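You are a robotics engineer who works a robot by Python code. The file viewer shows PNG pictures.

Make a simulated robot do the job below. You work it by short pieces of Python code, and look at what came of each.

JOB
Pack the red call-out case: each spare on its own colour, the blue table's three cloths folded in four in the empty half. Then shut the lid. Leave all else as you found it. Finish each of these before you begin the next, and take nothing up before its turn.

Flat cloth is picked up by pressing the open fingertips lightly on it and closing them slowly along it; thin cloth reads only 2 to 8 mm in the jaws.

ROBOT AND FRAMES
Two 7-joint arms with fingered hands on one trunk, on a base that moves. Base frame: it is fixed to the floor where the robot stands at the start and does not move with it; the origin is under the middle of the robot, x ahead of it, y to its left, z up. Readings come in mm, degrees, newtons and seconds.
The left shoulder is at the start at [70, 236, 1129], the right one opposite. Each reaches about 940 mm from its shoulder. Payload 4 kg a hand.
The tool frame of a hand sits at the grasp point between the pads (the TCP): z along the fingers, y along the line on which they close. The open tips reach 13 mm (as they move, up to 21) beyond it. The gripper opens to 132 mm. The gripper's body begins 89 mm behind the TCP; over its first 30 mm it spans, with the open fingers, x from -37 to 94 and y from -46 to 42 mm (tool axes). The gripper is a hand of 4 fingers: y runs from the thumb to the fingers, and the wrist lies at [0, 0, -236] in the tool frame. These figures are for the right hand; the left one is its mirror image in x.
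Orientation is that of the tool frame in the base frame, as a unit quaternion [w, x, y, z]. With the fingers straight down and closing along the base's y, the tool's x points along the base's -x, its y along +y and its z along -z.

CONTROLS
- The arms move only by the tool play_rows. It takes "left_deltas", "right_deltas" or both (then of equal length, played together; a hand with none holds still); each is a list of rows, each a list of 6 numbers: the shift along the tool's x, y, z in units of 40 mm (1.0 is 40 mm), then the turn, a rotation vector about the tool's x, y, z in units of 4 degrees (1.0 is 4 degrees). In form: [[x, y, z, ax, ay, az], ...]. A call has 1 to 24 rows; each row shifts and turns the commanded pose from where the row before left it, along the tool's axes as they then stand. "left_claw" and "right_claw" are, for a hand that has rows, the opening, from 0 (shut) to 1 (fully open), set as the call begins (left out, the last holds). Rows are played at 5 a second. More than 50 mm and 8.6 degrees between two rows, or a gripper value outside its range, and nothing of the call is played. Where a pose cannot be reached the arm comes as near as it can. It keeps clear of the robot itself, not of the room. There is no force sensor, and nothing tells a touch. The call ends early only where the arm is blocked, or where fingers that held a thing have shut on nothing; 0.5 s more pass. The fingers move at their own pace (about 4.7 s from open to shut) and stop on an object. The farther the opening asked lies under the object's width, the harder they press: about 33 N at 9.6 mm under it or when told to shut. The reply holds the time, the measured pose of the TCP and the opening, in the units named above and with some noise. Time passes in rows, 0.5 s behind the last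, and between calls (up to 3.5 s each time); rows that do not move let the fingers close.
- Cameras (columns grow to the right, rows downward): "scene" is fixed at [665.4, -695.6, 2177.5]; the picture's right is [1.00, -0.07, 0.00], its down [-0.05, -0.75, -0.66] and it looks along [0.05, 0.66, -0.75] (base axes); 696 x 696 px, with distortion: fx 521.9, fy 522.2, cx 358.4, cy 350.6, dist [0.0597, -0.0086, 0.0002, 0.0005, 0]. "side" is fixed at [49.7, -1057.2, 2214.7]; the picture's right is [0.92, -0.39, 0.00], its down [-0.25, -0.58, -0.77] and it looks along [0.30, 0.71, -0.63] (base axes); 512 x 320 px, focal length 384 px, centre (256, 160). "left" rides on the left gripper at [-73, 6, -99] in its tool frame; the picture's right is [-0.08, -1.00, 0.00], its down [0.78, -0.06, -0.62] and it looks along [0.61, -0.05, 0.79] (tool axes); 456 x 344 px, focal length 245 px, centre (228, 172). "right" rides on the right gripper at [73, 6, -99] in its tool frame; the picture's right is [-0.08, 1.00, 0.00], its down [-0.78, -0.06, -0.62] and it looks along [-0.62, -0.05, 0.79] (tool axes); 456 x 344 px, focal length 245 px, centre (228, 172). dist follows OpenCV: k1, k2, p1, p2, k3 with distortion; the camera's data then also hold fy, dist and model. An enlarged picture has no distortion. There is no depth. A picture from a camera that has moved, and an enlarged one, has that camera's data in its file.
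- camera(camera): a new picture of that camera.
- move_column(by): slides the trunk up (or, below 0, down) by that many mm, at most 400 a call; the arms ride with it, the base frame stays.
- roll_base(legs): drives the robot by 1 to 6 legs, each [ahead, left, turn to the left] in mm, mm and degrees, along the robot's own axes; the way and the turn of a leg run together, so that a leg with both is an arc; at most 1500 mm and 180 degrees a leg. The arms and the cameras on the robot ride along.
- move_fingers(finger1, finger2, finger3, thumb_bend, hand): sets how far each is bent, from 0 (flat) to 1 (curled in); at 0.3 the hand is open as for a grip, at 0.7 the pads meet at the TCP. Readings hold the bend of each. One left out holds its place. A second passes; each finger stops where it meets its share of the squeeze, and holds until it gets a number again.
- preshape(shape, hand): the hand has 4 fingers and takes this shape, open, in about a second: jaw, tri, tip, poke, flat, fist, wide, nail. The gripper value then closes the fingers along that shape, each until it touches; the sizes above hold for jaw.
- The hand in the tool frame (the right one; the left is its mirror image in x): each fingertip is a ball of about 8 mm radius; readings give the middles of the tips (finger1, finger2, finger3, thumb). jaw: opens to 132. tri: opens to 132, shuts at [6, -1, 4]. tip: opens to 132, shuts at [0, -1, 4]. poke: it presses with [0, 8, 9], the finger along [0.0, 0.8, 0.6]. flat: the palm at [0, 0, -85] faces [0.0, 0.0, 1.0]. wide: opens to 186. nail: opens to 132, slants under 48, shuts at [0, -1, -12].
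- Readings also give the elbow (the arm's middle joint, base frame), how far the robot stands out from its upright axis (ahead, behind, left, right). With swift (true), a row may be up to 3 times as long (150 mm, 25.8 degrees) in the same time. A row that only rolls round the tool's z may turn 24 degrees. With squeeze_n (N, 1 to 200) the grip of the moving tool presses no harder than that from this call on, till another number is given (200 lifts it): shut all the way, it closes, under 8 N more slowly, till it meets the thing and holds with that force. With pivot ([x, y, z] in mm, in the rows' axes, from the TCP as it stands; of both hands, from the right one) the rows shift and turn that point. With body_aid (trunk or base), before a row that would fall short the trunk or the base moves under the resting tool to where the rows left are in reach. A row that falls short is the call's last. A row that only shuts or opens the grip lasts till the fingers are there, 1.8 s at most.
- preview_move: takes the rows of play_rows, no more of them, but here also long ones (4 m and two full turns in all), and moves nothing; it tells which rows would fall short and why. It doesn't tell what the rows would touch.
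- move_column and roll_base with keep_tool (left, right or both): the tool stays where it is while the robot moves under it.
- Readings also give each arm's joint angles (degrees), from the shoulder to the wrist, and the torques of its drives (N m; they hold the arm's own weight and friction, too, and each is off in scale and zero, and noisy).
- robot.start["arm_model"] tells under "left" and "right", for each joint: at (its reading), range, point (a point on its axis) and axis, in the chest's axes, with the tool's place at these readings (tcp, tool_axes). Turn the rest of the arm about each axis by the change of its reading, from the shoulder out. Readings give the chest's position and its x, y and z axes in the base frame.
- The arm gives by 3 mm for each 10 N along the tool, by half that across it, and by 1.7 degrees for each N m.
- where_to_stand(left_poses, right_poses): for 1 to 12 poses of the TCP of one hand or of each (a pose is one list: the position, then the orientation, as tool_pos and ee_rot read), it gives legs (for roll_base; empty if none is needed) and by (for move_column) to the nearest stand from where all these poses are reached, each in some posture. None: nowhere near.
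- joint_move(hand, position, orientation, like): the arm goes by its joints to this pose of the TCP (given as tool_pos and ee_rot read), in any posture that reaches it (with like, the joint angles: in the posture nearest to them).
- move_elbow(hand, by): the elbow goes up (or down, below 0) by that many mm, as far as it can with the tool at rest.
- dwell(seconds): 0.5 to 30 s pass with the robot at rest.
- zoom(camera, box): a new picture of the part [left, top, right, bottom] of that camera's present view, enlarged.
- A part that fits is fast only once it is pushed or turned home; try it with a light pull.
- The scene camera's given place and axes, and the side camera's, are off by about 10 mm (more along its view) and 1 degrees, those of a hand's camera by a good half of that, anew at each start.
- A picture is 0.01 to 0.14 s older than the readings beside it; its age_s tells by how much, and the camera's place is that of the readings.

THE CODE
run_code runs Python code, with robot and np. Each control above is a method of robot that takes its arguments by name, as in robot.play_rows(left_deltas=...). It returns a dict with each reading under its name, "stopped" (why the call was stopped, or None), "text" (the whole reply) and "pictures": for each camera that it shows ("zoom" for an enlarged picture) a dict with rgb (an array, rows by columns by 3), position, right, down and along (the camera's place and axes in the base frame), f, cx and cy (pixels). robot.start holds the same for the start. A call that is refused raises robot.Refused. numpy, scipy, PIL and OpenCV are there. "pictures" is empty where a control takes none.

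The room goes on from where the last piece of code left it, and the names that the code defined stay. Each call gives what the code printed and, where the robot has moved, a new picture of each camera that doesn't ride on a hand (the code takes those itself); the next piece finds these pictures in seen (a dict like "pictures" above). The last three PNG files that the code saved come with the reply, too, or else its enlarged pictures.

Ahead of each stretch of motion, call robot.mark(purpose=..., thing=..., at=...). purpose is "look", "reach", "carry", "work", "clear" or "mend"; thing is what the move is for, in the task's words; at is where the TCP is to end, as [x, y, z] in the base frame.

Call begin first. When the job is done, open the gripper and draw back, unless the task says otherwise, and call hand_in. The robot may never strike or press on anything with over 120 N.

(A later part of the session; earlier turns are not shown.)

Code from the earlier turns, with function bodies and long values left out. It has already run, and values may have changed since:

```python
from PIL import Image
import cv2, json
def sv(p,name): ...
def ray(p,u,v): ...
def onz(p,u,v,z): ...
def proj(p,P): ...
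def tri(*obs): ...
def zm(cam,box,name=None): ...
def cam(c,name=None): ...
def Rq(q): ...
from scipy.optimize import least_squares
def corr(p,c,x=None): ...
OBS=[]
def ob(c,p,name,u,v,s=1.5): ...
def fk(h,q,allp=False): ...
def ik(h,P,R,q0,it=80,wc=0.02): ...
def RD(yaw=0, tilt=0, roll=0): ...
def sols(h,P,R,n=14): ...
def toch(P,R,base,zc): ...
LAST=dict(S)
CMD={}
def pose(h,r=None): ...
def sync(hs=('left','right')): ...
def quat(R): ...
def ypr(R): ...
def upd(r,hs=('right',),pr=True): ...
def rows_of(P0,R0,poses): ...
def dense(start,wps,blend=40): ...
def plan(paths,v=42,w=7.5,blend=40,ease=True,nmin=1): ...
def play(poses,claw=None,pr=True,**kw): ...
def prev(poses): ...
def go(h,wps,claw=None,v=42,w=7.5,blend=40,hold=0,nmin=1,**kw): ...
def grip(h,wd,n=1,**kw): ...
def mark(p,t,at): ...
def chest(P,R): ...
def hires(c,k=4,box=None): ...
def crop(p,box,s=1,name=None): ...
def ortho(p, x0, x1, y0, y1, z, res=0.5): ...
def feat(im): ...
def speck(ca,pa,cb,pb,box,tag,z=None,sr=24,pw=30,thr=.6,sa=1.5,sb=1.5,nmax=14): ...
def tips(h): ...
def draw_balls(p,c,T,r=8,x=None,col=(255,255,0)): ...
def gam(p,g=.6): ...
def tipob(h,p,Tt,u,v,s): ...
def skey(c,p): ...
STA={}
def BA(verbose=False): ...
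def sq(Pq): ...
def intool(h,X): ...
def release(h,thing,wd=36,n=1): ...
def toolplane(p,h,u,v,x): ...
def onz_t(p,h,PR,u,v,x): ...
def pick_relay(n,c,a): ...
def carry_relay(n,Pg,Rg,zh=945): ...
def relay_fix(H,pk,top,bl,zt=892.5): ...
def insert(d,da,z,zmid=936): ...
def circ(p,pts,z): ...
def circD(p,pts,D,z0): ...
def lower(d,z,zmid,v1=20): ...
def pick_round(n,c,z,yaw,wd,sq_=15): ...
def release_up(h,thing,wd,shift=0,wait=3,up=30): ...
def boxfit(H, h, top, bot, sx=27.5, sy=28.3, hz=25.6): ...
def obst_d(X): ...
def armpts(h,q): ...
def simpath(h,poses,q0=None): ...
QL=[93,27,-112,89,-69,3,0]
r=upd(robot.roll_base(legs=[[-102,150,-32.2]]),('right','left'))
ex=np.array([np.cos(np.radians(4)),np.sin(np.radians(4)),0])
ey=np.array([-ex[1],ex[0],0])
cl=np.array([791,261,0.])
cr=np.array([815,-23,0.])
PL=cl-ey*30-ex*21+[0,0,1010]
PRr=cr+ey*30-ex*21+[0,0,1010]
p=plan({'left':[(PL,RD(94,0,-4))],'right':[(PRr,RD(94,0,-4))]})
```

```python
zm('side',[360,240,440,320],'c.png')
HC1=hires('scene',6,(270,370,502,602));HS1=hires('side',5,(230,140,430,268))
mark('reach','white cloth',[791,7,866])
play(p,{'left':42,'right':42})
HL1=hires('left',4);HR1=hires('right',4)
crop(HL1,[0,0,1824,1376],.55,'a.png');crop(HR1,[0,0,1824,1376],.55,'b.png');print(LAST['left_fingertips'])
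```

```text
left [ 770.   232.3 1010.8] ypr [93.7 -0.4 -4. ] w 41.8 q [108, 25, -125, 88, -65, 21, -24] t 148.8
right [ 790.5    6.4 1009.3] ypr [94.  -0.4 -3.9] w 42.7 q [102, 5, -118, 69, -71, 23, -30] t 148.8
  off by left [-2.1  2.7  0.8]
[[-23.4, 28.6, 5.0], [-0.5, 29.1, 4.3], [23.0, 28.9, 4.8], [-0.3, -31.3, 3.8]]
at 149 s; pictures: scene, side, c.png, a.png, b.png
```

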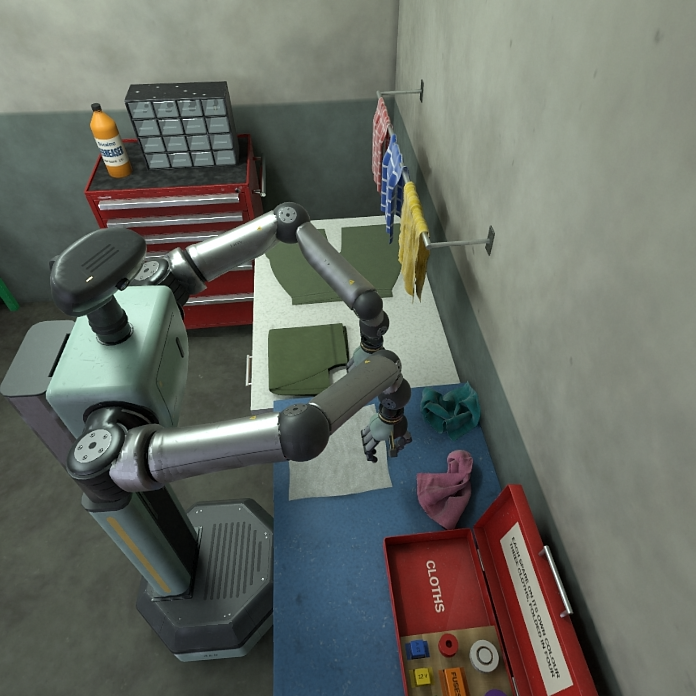

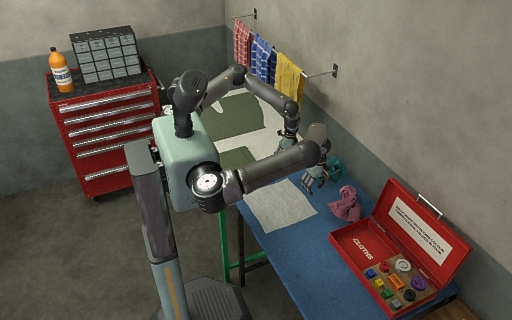

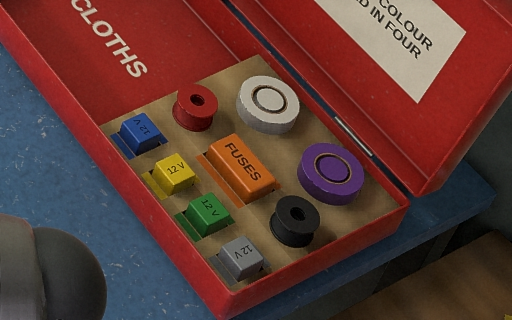

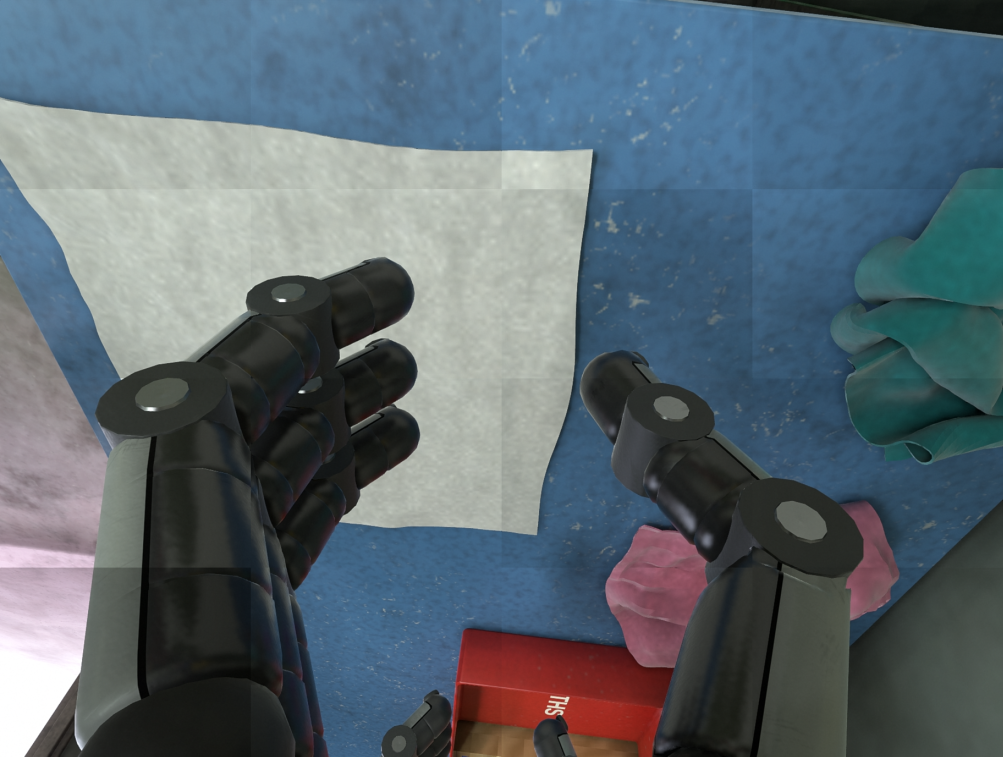

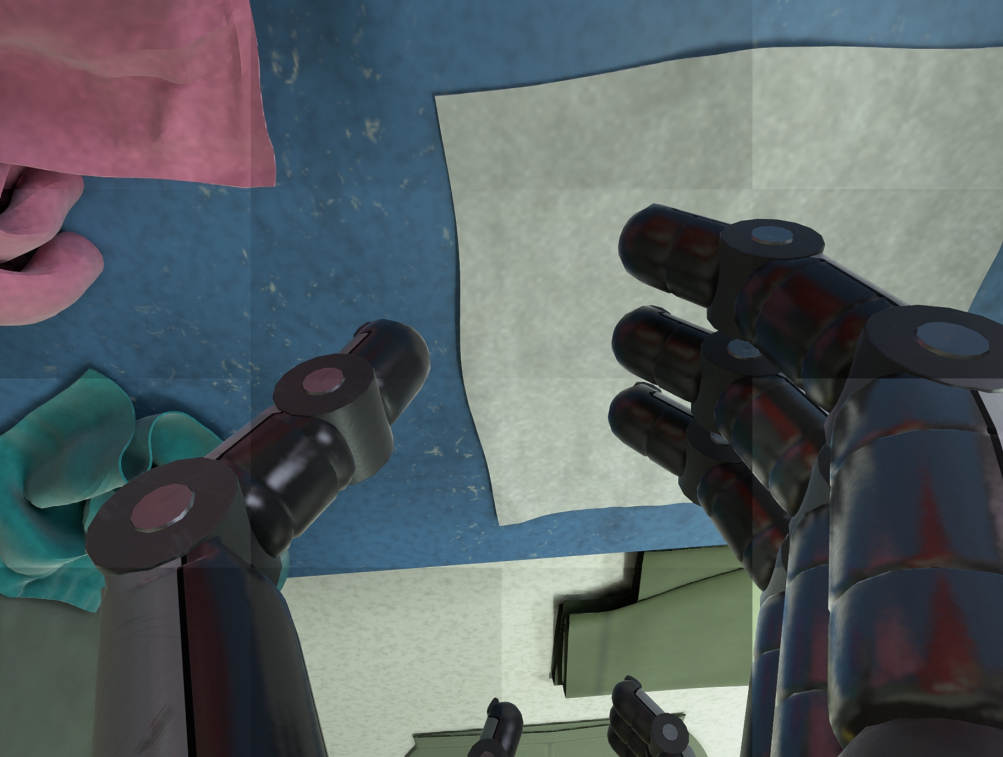

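```python
B=crop(gam(HL1,.8),[560,420,1260,900],1.5,'a.png')
speck('left',HL1,'scene',HC1,(600,950,60,330),'sF',sa=2.5,sb=2,nmax=12,sr=30,thr=.5)
speck('right',HR1,'scene',HC1,(760,1000,-100,260),'sG',sa=2.5,sb=2,nmax=12,sr=30,thr=.5)
speck('left',HL1,'right',HR1,(780,950,-60,300),'sH',sa=2.5,sb=2.5,nmax=14,sr=30,thr=.5);
```

```text
sF 1 [-3.   3.5  0. ] [0. 0. 0.]
sG 12 [ 3.2 -1.8  0. ] [0.5 1.2 0. ]
sH 0 None None
at 149 s; pictures: a.png
```

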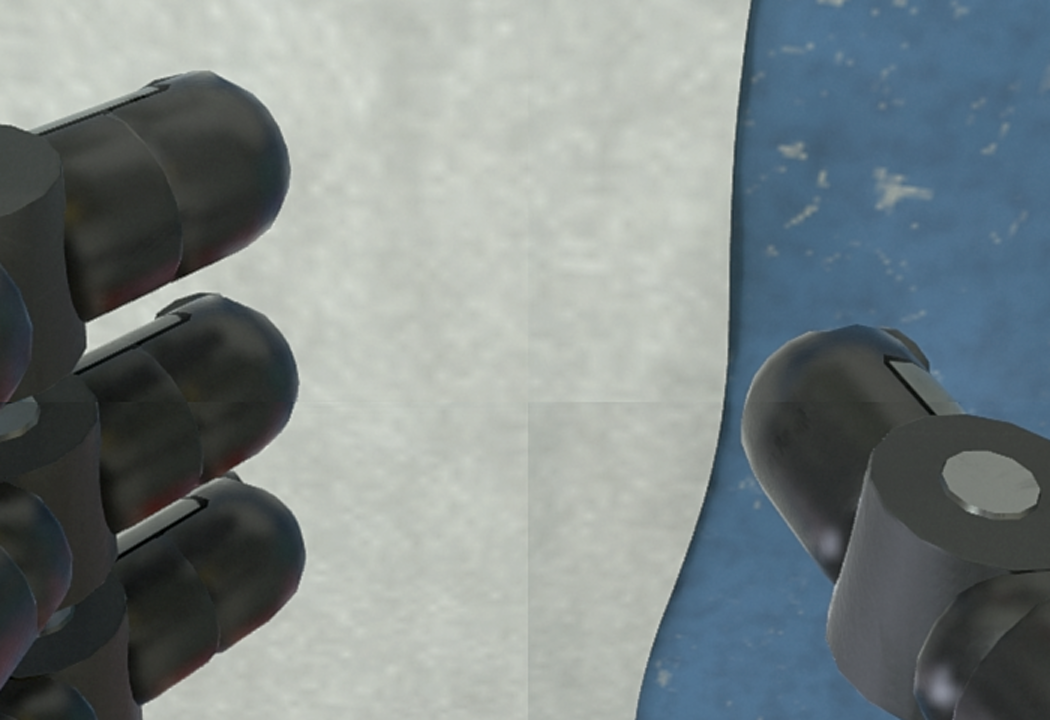

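```python
sil={3:[(855,324),(800,335),(765,362),(747,395),(741,430),(750,465)],0:[(208,71),(255,93),(280,130),(290,170),(280,212),(255,240)],1:[(215,293),(262,314),(290,350),(299,382),(290,415),(265,445)],2:[(245,482),(280,500),(299,528),(305,555),(298,585),(275,612)]}
Tt=np.array(LAST['left_fingertips']);Tt[:,0]=[-23,0,23,0];Tt[:3,1:]=Tt[:3,1:].mean(0);Tt[3,2]=3
P,R=pose('left')
for i,pts in sil.items():
    D=np.array([ray(B,u,v)[1] for u,v in pts]); n=np.linalg.lstsq(D,np.ones(len(D)),rcond=None)[0]; ang=np.arccos(1/np.linalg.norm(n)); n/=np.linalg.norm(n)
    uv=proj(B,B['position']+100*n); C=P+R@Tt[i]
    print(i,uv,'r',np.sin(ang)*np.linalg.norm(C-B['position']),'pred',proj(B,C))
    tipob('left',B,Tt[i],*uv,6)
def feat(im):
    g=im[...,0].astype(np.float32); f=cv2.GaussianBlur(g,(0,0),1.2)/(cv2.GaussianBlur(g,(0,0),8)+5)-1
    b=cv2.GaussianBlur(im.astype(np.float32),(0,0),4); m=(b[...,2]>b[...,0]*1.2)&(b[...,2]>b[...,1]*1.08)&(b[...,2]>55)&(b[...,2]<b[...,1]*1.7)
    return f,m
OBS[:]=[o for o in OBS if not o[2].startswith('sF')]
speck('left',HL1,'scene',HC1,(600,980,60,350),'sF',sa=2.5,sb=2,nmax=12,sr=30,thr=.45,pw=26)
speck('left',HL1,'right',HR1,(780,980,-100,340),'sH',sa=2.5,sb=2.5,nmax=14,sr=30,thr=.45,pw=26)
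k=1/.55
ob('left',HL1,'wc2',593*k,150*k,3);ob('left',HL1,'wc3',537*k,535*k,3);ob('right',HR1,'wc3',435*k,96*k,3);ob('right',HR1,'wc2',500*k,526*k,3);ob('right',HR1,'pinkc',275*k,186*k,3);ob('left',HL1,'pinkc',641*k,525*k,4);ob('right',HR1,'tealc',90*k,368*k,4)
PTS,ZT=BA(True);print({k:v for k,v in PTS.items() if k[:2] in('wc','pi','te')})
```

```text
3 [845.6 426.7] r 8.919739946633495 pred [888.1 376. ]
0 [194.1 166.3] r 7.271788566874033 pred [171.1  70.7]
1 [210.3 380.2] r 7.349306787604456 pred [190.  319.7]
2 [230.5 554.7] r 6.970469247037583 pred [205.  518.5]
sF 0 None None
sH 1 [-13.4 -12.9   0. ] [0. 0. 0.]
{'scene': [5.77, 3.37, 7.26, 0.88, 0.26, 0.47], 'side': [-8.3, 0.47, 0.02, -0.01, 0.31, 0.09], 'left': [3.14, -4.35, -13.28, 0.17, -0.92, 0.51], 'right': [-2.62, 1.3, 2.13, -0.23, -0.74, -0.27]} table 855.3 +- 1.3 rms 1.0099993664783251
{('right', np.int64(401), np.int64(-496), np.int64(1212)): [-3.55, -1.07, -7.37, -0.18, 0.1, -0.78], ('right', np.int64(576), np.int64(-276), np.int64(1099)): [-0.29, 1.4, -1.62, 0.13, -0.16, 0.19], ('right', np.int64(667), np.int64(-648), np.int64(1432)): [3.68, 0.01, 1.1, -0.01, 0.18, 0.04], ('right', np.int64(576), np.int64(-280), np.int64(1029)): [-1.1, -0.12, -0.49, -0.01, -0.1, 0.15], ('right', np.int64(746), np.int64(-415), np.int64(1085)): [0.55, 0.32, 0.21, -0.05, -0.01, 0.07], ('right', np.int64(742), np.int64(-418), np.int64(1043)): [0.44, 1.08, -0.08, -0.01, -0.03, 0.07], ('right', np.int64(743), np.int64(-418), np.int64(1013)): [0.22, 1.25, 0.25, -0.1, -0.0, 0.02], ('left', np.int64(766), np.int64(307), np.int64(1109)): [-4.01, -1.97, -1.75, 0.06, -0.22, 0.08], ('right', np.int64(538), np.int64(-189), np.int64(1012)): [1.8, 1.47, 0.96, -0.05, 0.05, 0.01], ('right', np.int64(796), np.int64(-66), np.int64(1109)): [-2.1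, -2.55, 1.2, 0.21, -0.07, -0.02]}
{'pinkc': array([885.7,   8.7, 866.4]), 'tealc': array([1011.2,  104.6,  859.7]), 'tealc2': array([1090.8,  302.7,  885.2]), 'wc1': array([511.8, 240.9, 857.4]), 'wc2': array([793. , 256.1, 859.5]), 'wc3': array([814.6, -23.2, 859.3])}
at 149 s; pictures: none, as the robot has not moved
```

```python
OBS[:]=[o for o in OBS if not o[2].startswith(('sF','sH'))]
speck('left',HL1,'scene',HC1,(600,980,60,350),'sF',sa=2.5,sb=2,nmax=12,sr=30,thr=.5,pw=26)
speck('left',HL1,'right',HR1,(780,980,-100,340),'sH',sa=2.5,sb=2.5,nmax=14,sr=30,thr=.5,pw=26)
PTS,ZT=BA(False);print({k:v for k,v in PTS.items() if k[:2] in('wc','pi','te')},STA[skey('left',HL1)],STA[skey('right',HR1)])
print(onz(corr(HL1,'left'),593*k,150*k,857),onz(corr(HR1,'right'),435*k,96*k,857))
o1=ortho(corr(HL1,'left'),700,1000,50,330,ZT,.6);o2=ortho(corr(HC1,'scene'),700,1000,50,330,ZT,.6);Image.fromarray(np.hstack([o1,o2])).save('a.png')
```

```text
sF 12 [-6.2  4.2  0. ] [2.  1.5 0. ]
sH 14 [-7.9 10.9  0. ] [0.6 1.6 0. ]
{'scene': [6.96, 5.74, 4.48, 1.03, 0.21, 0.48], 'side': [-7.33, 0.81, -2.25, 0.03, 0.25, 0.08], 'left': [2.96, -4.31, -12.04, 0.23, -0.9, 0.31], 'right': [-2.69, 1.17, 1.99, -0.31, -0.72, -0.26]} table 856.1 +- 1.3 rms 0.7806051058103377
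{'pinkc': array([887.1,  11.2, 862.6]), 'tealc': array([1011.5,  105.8,  860.3]), 'tealc2': array([1091.7,  305.2,  884.8]), 'wc1': array([511.2, 242.1, 858.1]), 'wc2': array([793. , 257.9, 860.1]), 'wc3': array([814.9, -21.7, 858.6])} [-2.6 -4.9  1.3  0.1 -0.2  0. ] [-2.  -1.9  1.   0.1 -0.1 -0. ]
[797.9 252.8 857. ] [813.  -19.7 857. ]
at 149 s; pictures: a.png
```

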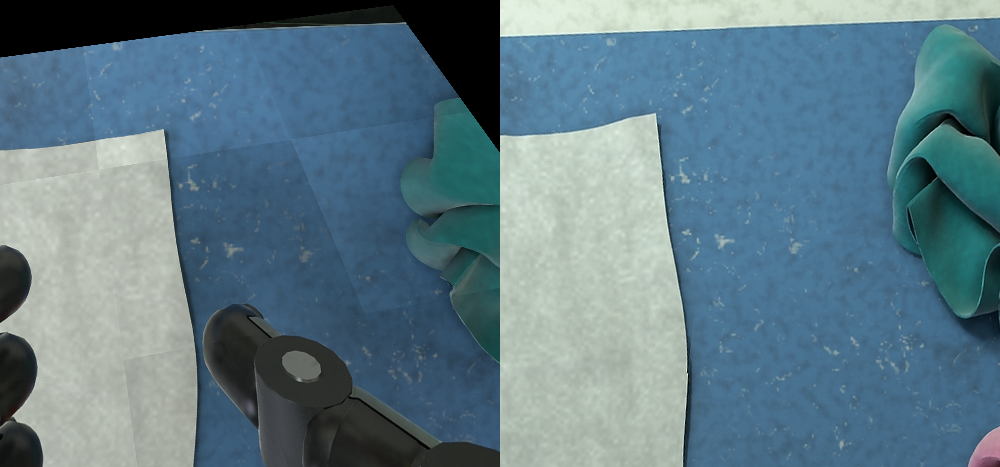

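```python
def goto2(wl,wr,claw=None,v=42,w=7.5,blend=40,hold=0,comp=True,**kw):
    paths={}
    for h,wp in (('left',wl),('right',wr)):
        if wp:
            off=(pose(h)[0]-CMD[h][0])*(0.7 if comp else 0); paths[h]=[(np.array(a[0],float)-off,a[1]) for a in wp]
    p=plan(paths,v,w,blend)
    for h in p: p[h]+=[p[h][-1]]*hold
    return play(p,claw,**kw)
goto2([([775.5,222,903],RD(94,0,-4))],[([783.5,9,903],RD(94,0,-4))],v=28)
HL2=hires('left',4);HR2b=hires('right',4)
def localz(h,Pa,Pb,box):
    out=speck(h,Pb,h,Pa,box,None,nmax=30,sr=20,thr=.55,pw=26);a=corr(Pb,h);b=corr(Pa,h)
    X=np.array([tri((a,*proj(a,P)),(b,*proj(b,P+d)))[0] for mx,P,d in out])
    # one height and one xy slip between the two stations
    def f(x): return np.concatenate([(onz(a,*proj(a,P),x[0])-onz(b,*proj(b,P+d),x[0]))[:2]-x[1:] for mx,P,d in out])
    s=least_squares(f,[ZT,0,0],loss='soft_l1',f_scale=.3);print(h,'z by triangulation',np.median(X[:,2]).round(1),X[:,2].std().round(1),'by scale',s.x,np.std(s.fun).round(2))
localz('left',HL1,HL2,(780,930,60,300));localz('right',HR1,HR2b,(800,950,-80,220))
crop(HL2,[400,100,1424,1000],.8,'a.png');crop(HR2b,[400,100,1424,1000],.8,'b.png');
```

```text
left [775.  222.2 903.2] ypr [93.7 -0.4 -4.1] w 41.8 q [96, 20, -127, 78, -58, 16, -26] t 150.3
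right [783.7   9.2 902.5] ypr [94.  -0.4 -3.9] w 42.7 q [91, 2, -122, 63, -64, 18, -31] t 150.3
  off by left [-2.   2.1  0.8]
None 12 [-1.2  1.2  0. ] [0.5 0.5 0. ]
left z by triangulation 862.5 1.2 by scale [861.6   0.1  -0.3] 0.14
None 11 [ 0.4 -0.1  0. ] [0.9 2.6 0. ]
right z by triangulation 855.8 6.6 by scale [858.7  -1.   -0.7] 1.99
at 150 s; pictures: scene, side, a.png, b.png
```

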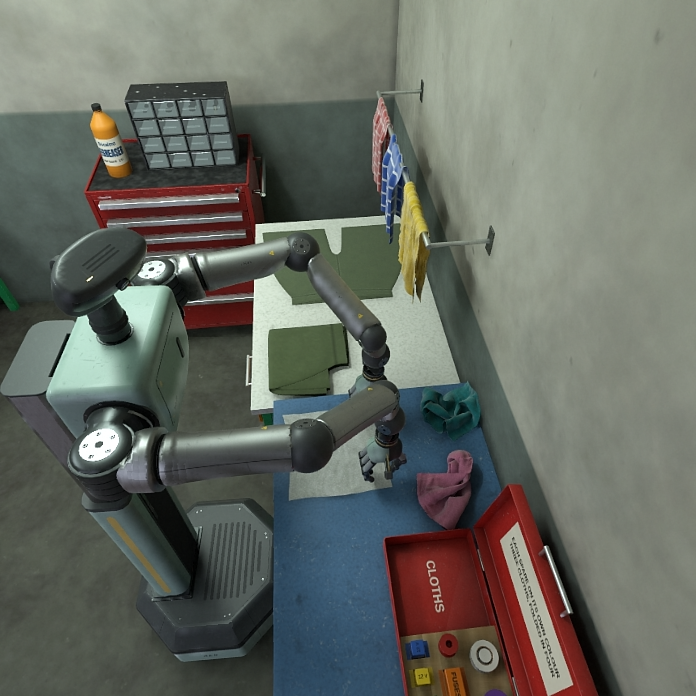

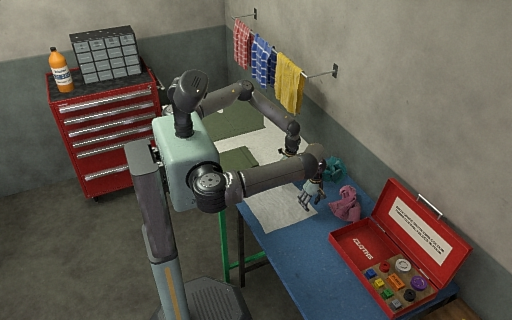

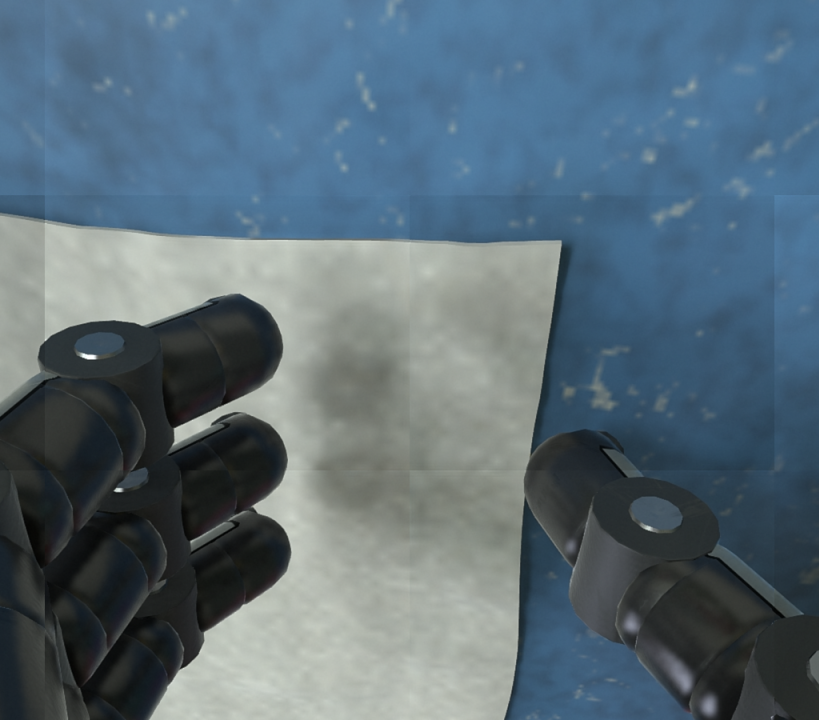

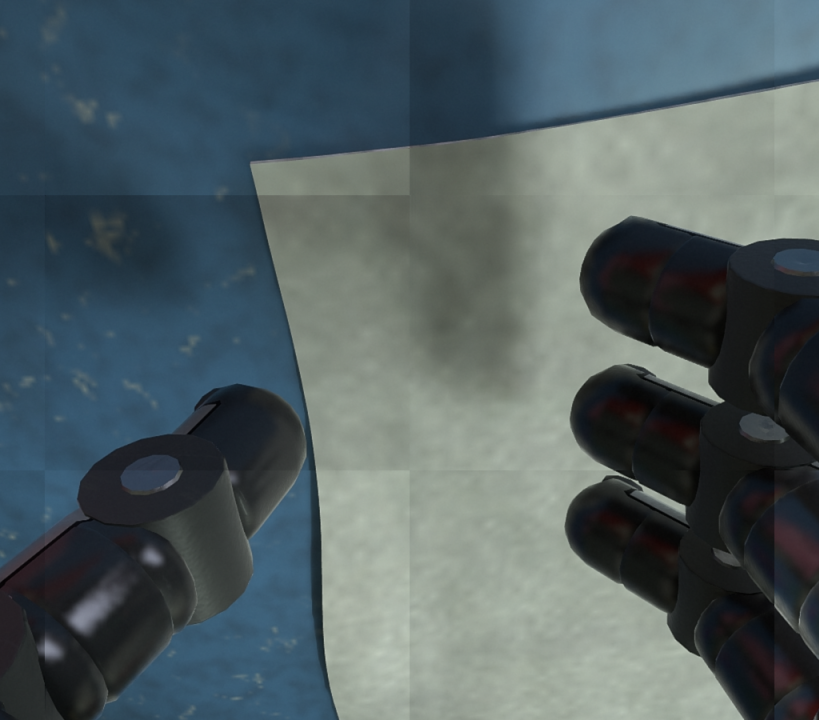

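```python
bl=corr(crop(HL2,[400,100,1424,1000],.8),'left');br=corr(crop(HR2b,[400,100,1424,1000],.8),'right')
print([onz(bl,u,v,864) for u,v in [(561,241),(545,350),(533,440),(300,239)]]);print([onz(br,u,v,858) for u,v in [(250,162),(275,270),(300,375),(500,134)]])
print(tips('left'),tips('right'))
print(LAST['left_joint torques'],LAST['right_joint torques'])
```

```text
[array([797.1, 253.9, 864. ]), array([799.6, 231. , 864. ]), array([802.2, 208.4, 864. ]), array([748.2, 246.4, 864. ])]
[array([812.3, -20.3, 858. ]), array([810.2,  -0.3, 858. ]), array([807.8,  23. , 858. ]), array([768.4, -23.8, 858. ])]
[[744.7 243.7 900.1]
 [745.7 220.8 901. ]
 [747.4 197.4 900.7]
 [805.9 224.4 897.1]] [[756.3 -15.7 899.4]
 [754.4   6.8 899. ]
 [752.9  30.6 899.1]
 [814.2  10.5 898. ]]
[21.18, -0.12, 5.27, -2.35, 0.04, 0.09, -0.19] [26.08, 0.6, 7.44, -1.44, 0.07, 0.08, 0.1]
at 150 s; pictures: none, as the robot has not moved
```

```python
def dz2(dl,dr,v=10,claw=None,**kw):
    paths={h:[(CMD[h][0]+[0,0,d],CMD[h][1])] for h,d in (('left',dl),('right',dr)) if d is not None}
    r=play(plan(paths,v=v),claw,pr=False,**kw)
    for h in paths: print(h,'cmd',CMD[h][0],'err',pose(h)[0]-CMD[h][0],'tq',LAST[h+'_joint torques'],'tips z',np.array(LAST[h+'_fingertips'])[:,2])
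dz2(-27,-32.5)
def both(box=(114,60,342,232),s=.75):
    out={}
    for h,n in (('left','a.png'),('right','b.png')):
        H=hires(h,4,box);out[h]=crop(H,[0,0,9999,9999],s,n)
    return out
V=both(s=1)
```

```text
left cmd [777.  220.1 875.4] err [-0.8  1.9  3.1] tq [18.31, -1.59, 4.63, -1.58, 0.39, 0.35, -0.19] tips z [5.  4.3 4.8 3. ]
right cmd [784.5   8.3 871. ] err [-1.1  0.8  0.7] tq [23.25, 0.35, 6.39, -0.79, 0.12, 0.2, 0.02] tips z [5.2 5.5 5.2 2.4]
at 152 s; pictures: scene, side, a.png, b.png
```

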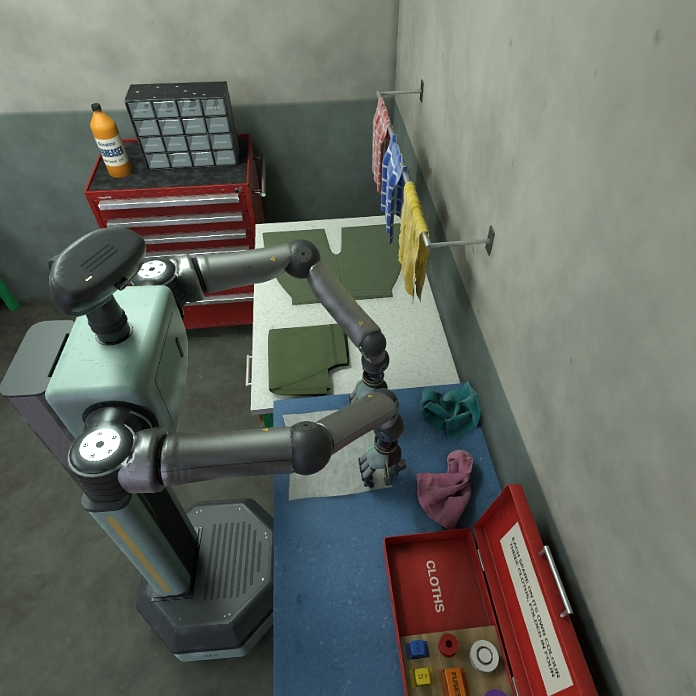

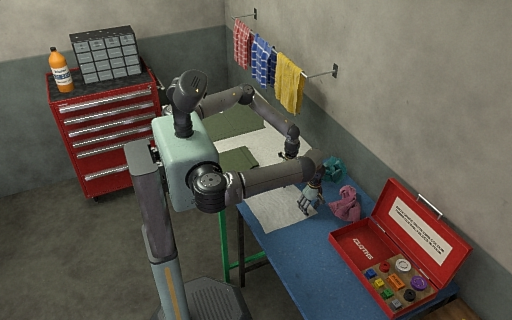

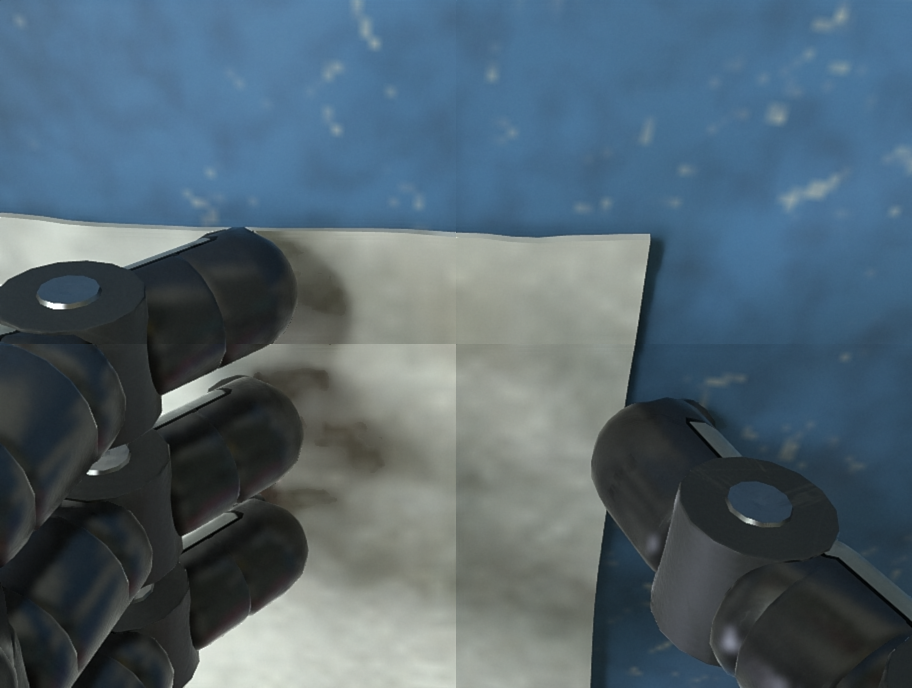

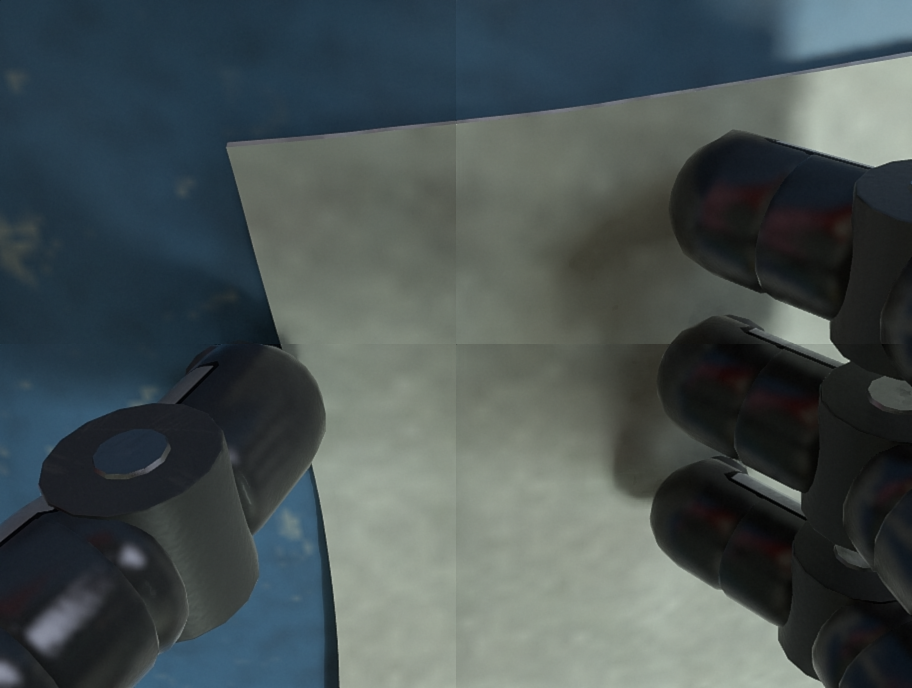

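```python
mark('work','white cloth',pose('right')[0])
def close2(hs,n=9,up=1.0,shift=0,sq_=25):
    ps={h:[(CMD[h][0]+np.array([0,0,up])*(i+1)/n+CMD[h][1][:,1]*[1,1,0]*shift*min(1,(i+1)/(n-2)),CMD[h][1]) for i in range(n)] for h in hs}
    r=play(ps,{h:0 for h in hs},pr=False,squeeze_n=sq_)
    for h in hs: print(h,'w',LAST[h+'_width'],'err',pose(h)[0]-CMD[h][0],LAST[h+'_fingertips'])
close2(['left','right'])
V=both(s=1)
```

```text
left w 0.0 err [-0.6  1.2  2.7] [[-22.7, -12.6, -0.7], [-0.6, 7.5, 7.5], [22.6, -12.7, -1.2], [0.4, -1.4, 1.9]]
right w 0.0 err [-0.6  1.1  1.3] [[22.8, -13.1, -2.9], [0.2, 8.6, 8.8], [-23.0, -12.6, -1.0], [0.4, -0.9, 1.7]]
at 160 s; pictures: scene, side, a.png, b.png
```

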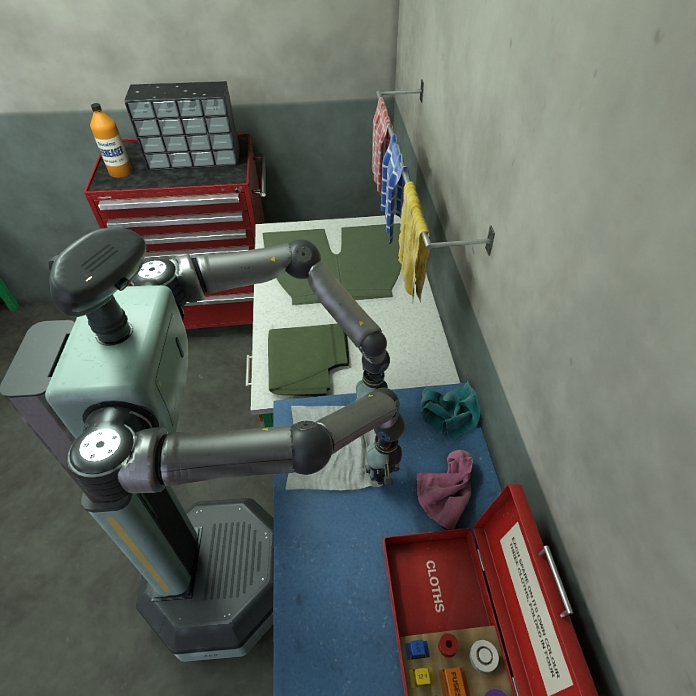

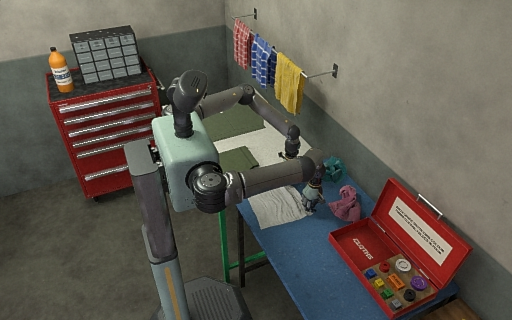

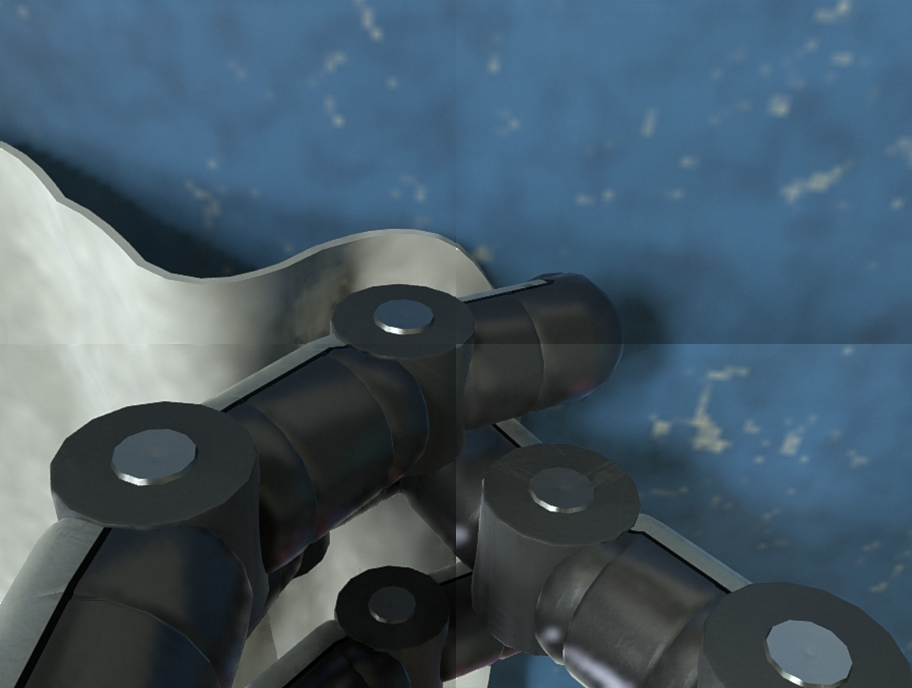

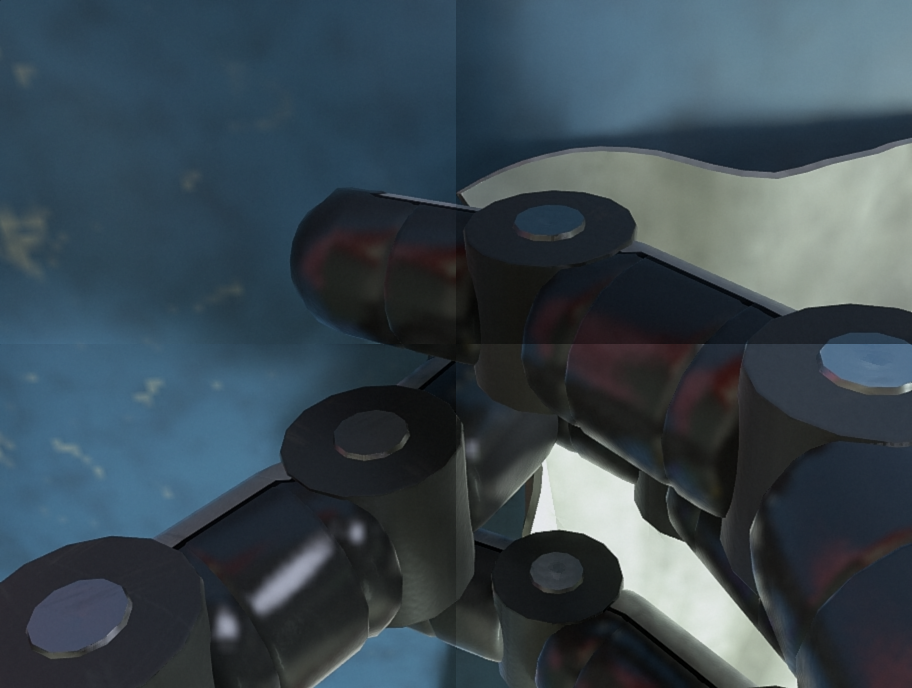

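```python
zm('scene',[275,385,415,525],'a.png');zm('side',[240,160,340,235],'b.png')
H=hires('right',4);crop(H,[0,0,9999,9999],.55,'c.png');print(LAST['time'])
```

```text
158.5
at 163 s; pictures: a.png, b.png, c.png
```

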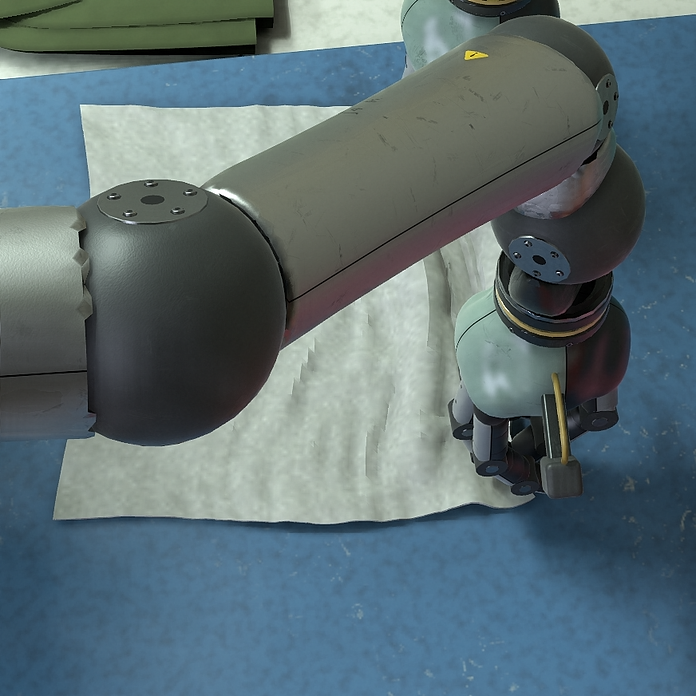

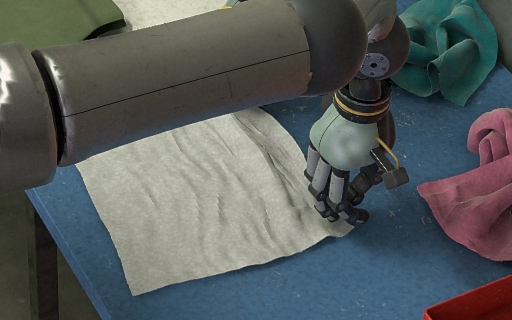

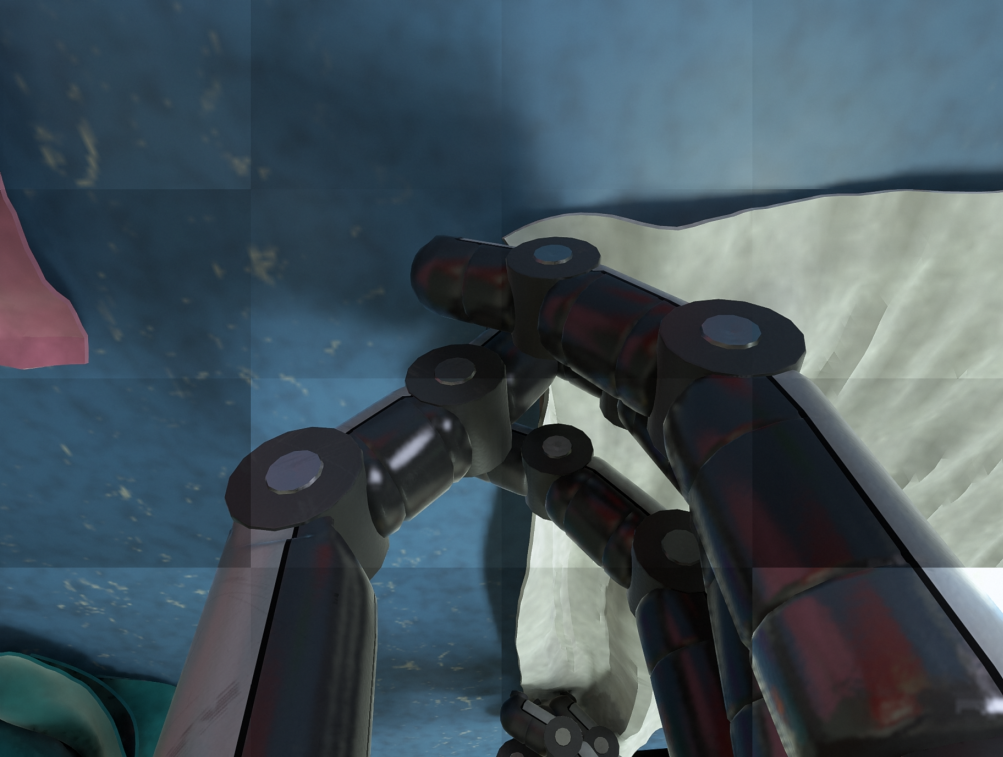

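```python
mark('work','white cloth',[560,-5,885])
Lp,Rp=CMD['left'][0],CMD['right'][0]
goto2([(Lp+[-3,0,25],RD(94,0,-2)),(Lp+[-25,-1,60],RD(94,0,2))],[(Rp+[-3,0,25],RD(94,0,-2)),(Rp+[-25,-1,66],RD(94,0,2))],v=18,comp=False)
print(LAST['left_fingertips'],LAST['right_fingertips'])
zm('scene',[275,385,415,525],'a.png');zm('side',[240,160,340,235],'b.png');cam('left','c.png');
```

```text
left [750.1 221.4 936.9] ypr [93.9 -0.2  2.1] w 0.0 q [100, 27, -124, 94, -59, 5, -19] t 164.9
right [758.2   8.8 937.3] ypr [94.  -0.2  2.2] w 0.0 q [96, 10, -118, 83, -63, 7, -21] t 164.9
  off by left [-1.9  2.3  0.5]
  off by right [-1.3  1.5 -0.7]
[[-23.3, 4.0, 4.9], [0.5, 7.2, 7.5], [23.7, 2.2, 4.5], [-0.1, -7.7, 2.9]] [[22.6, 3.9, 4.8], [0.0, 8.2, 7.4], [-22.4, 4.6, 5.5], [0.2, -6.3, 3.6]]
at 165 s; pictures: scene, side, a.png, b.png, c.png
```

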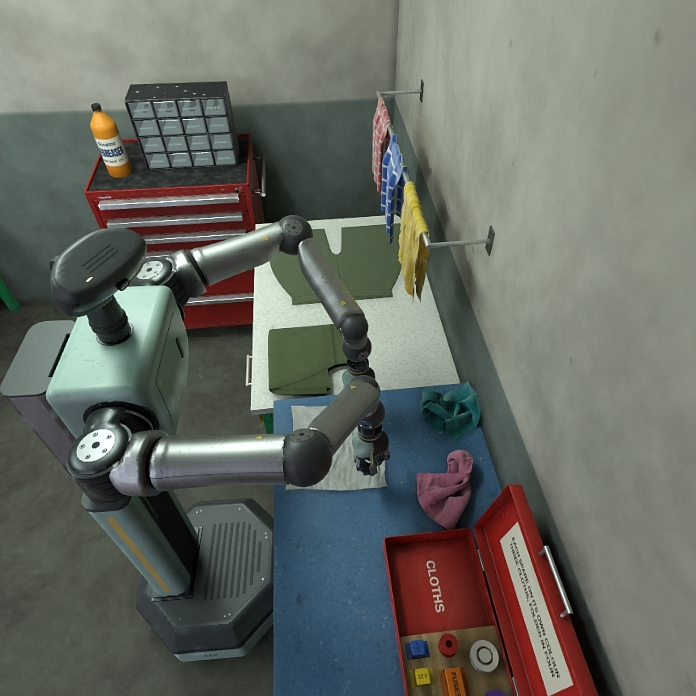

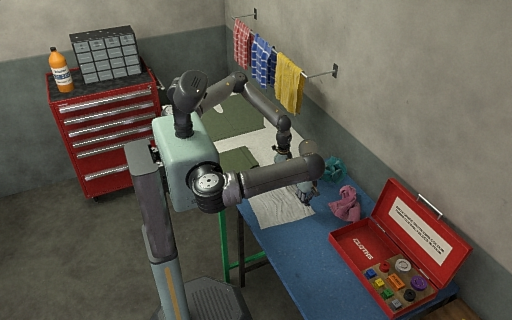

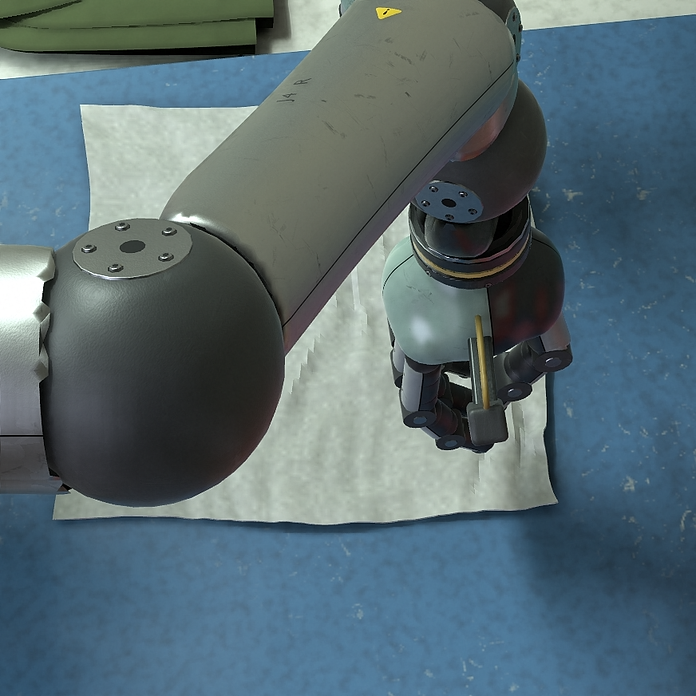

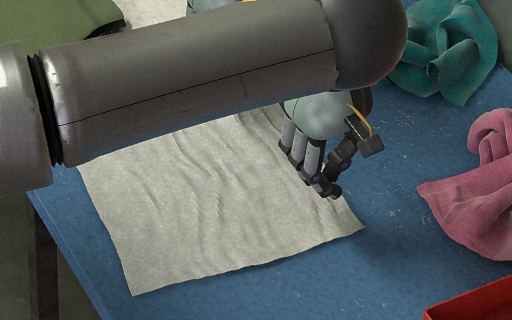

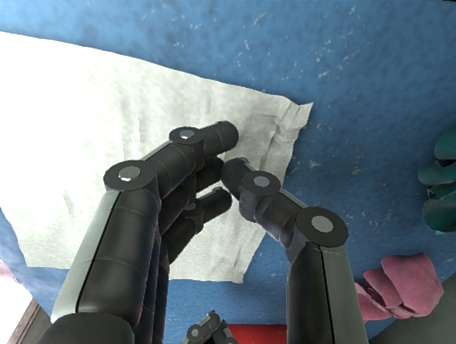

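```python
Zs=corr(zm('scene',[275,385,415,525]),'scene')
print([onz(Zs,u,v,857.5) for u,v in [(80,104),(53,519),(557,503)]])
V={h:crop(hires(h,4),[0,0,9999,9999],.55,n) for h,n in (('left','a.png'),('right','b.png'))}
```

```text
[array([535.9, 276. , 857.5]), array([523.4,  -5. , 857.5]), array([800.7, -17.5, 857.5])]
at 169 s; pictures: a.png, b.png
```

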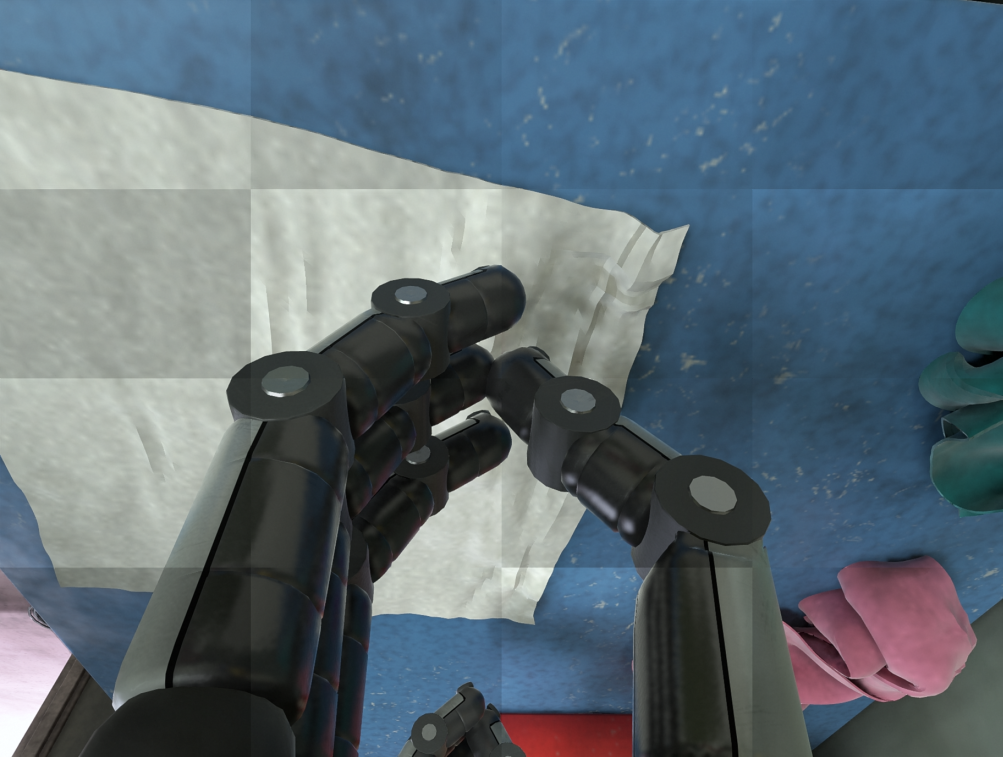

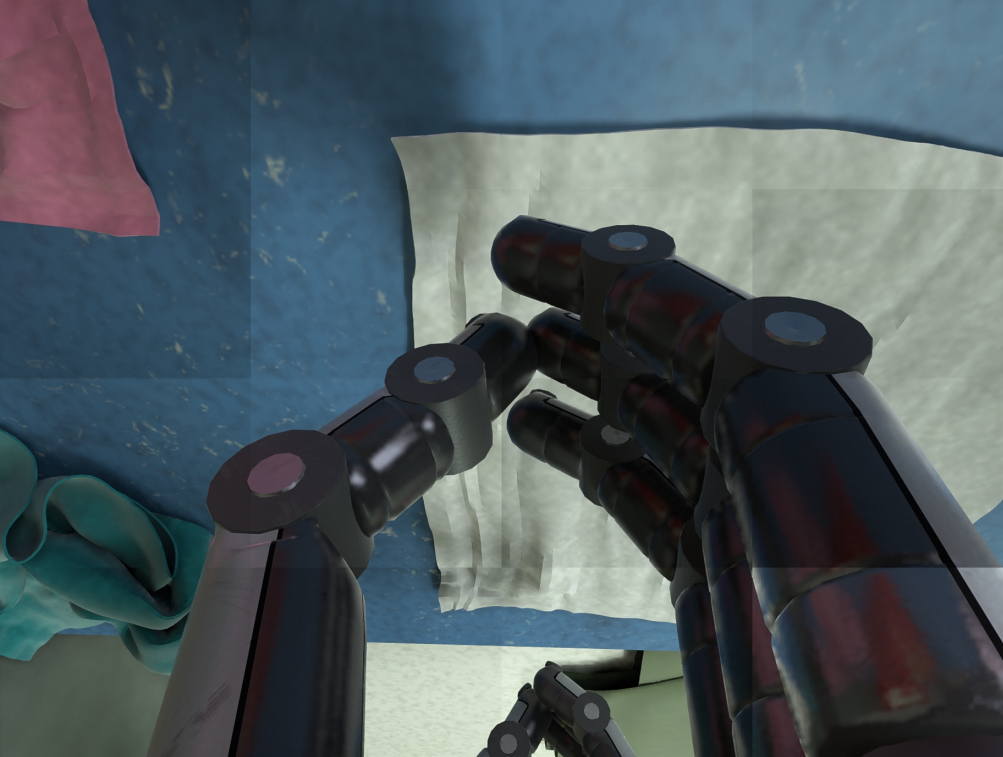

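```python
print([onz(corr(V['left'],'left'),u,v,865) for u,v in [(689,225),(660,290),(640,360),(625,212),(400,160),(534,624)]])
print([onz(corr(V['right'],'right'),u,v,859) for u,v in [(391,137),(408,195),(414,270),(600,133),(441,611)]])
r=upd(robot.dwell(seconds=0.5),('left','right'));print(r['left_fingertips'],r['right_fingertips'])
```

```text
[array([814.9, 242.3, 865. ]), array([812.8, 216.8, 865. ]), array([814.7, 184.5, 865. ]), array([791.7, 244.1, 865. ]), array([716.5, 251.8, 865. ]), array([807.3, -30.1, 865. ])]
[array([799.9, -18.4, 859. ]), array([796.8,  -0.3, 859. ]), array([797.8,  27.1, 859. ]), array([735.5, -19.7, 859. ]), array([807.5, 268.4, 859. ])]
left [750.2 221.1 936.7] ypr [93.9 -0.2  2.1] w 0.0 q [100, 27, -124, 94, -59, 5, -19] t 169.7
right [758.6   8.4 937.3] ypr [94.  -0.2  2.1] w 0.0 q [96, 10, -118, 83, -63, 7, -21] t 169.7
[[-23.5, 2.7, 5.5], [0.0, 8.2, 5.8], [23.7, 2.2, 4.5], [0.0, -6.0, 2.5]] [[22.8, 3.2, 5.5], [0.0, 8.2, 7.4], [-23.2, 3.3, 5.2], [-0.5, -6.3, 2.6]]
at 170 s; pictures: scene, side
```

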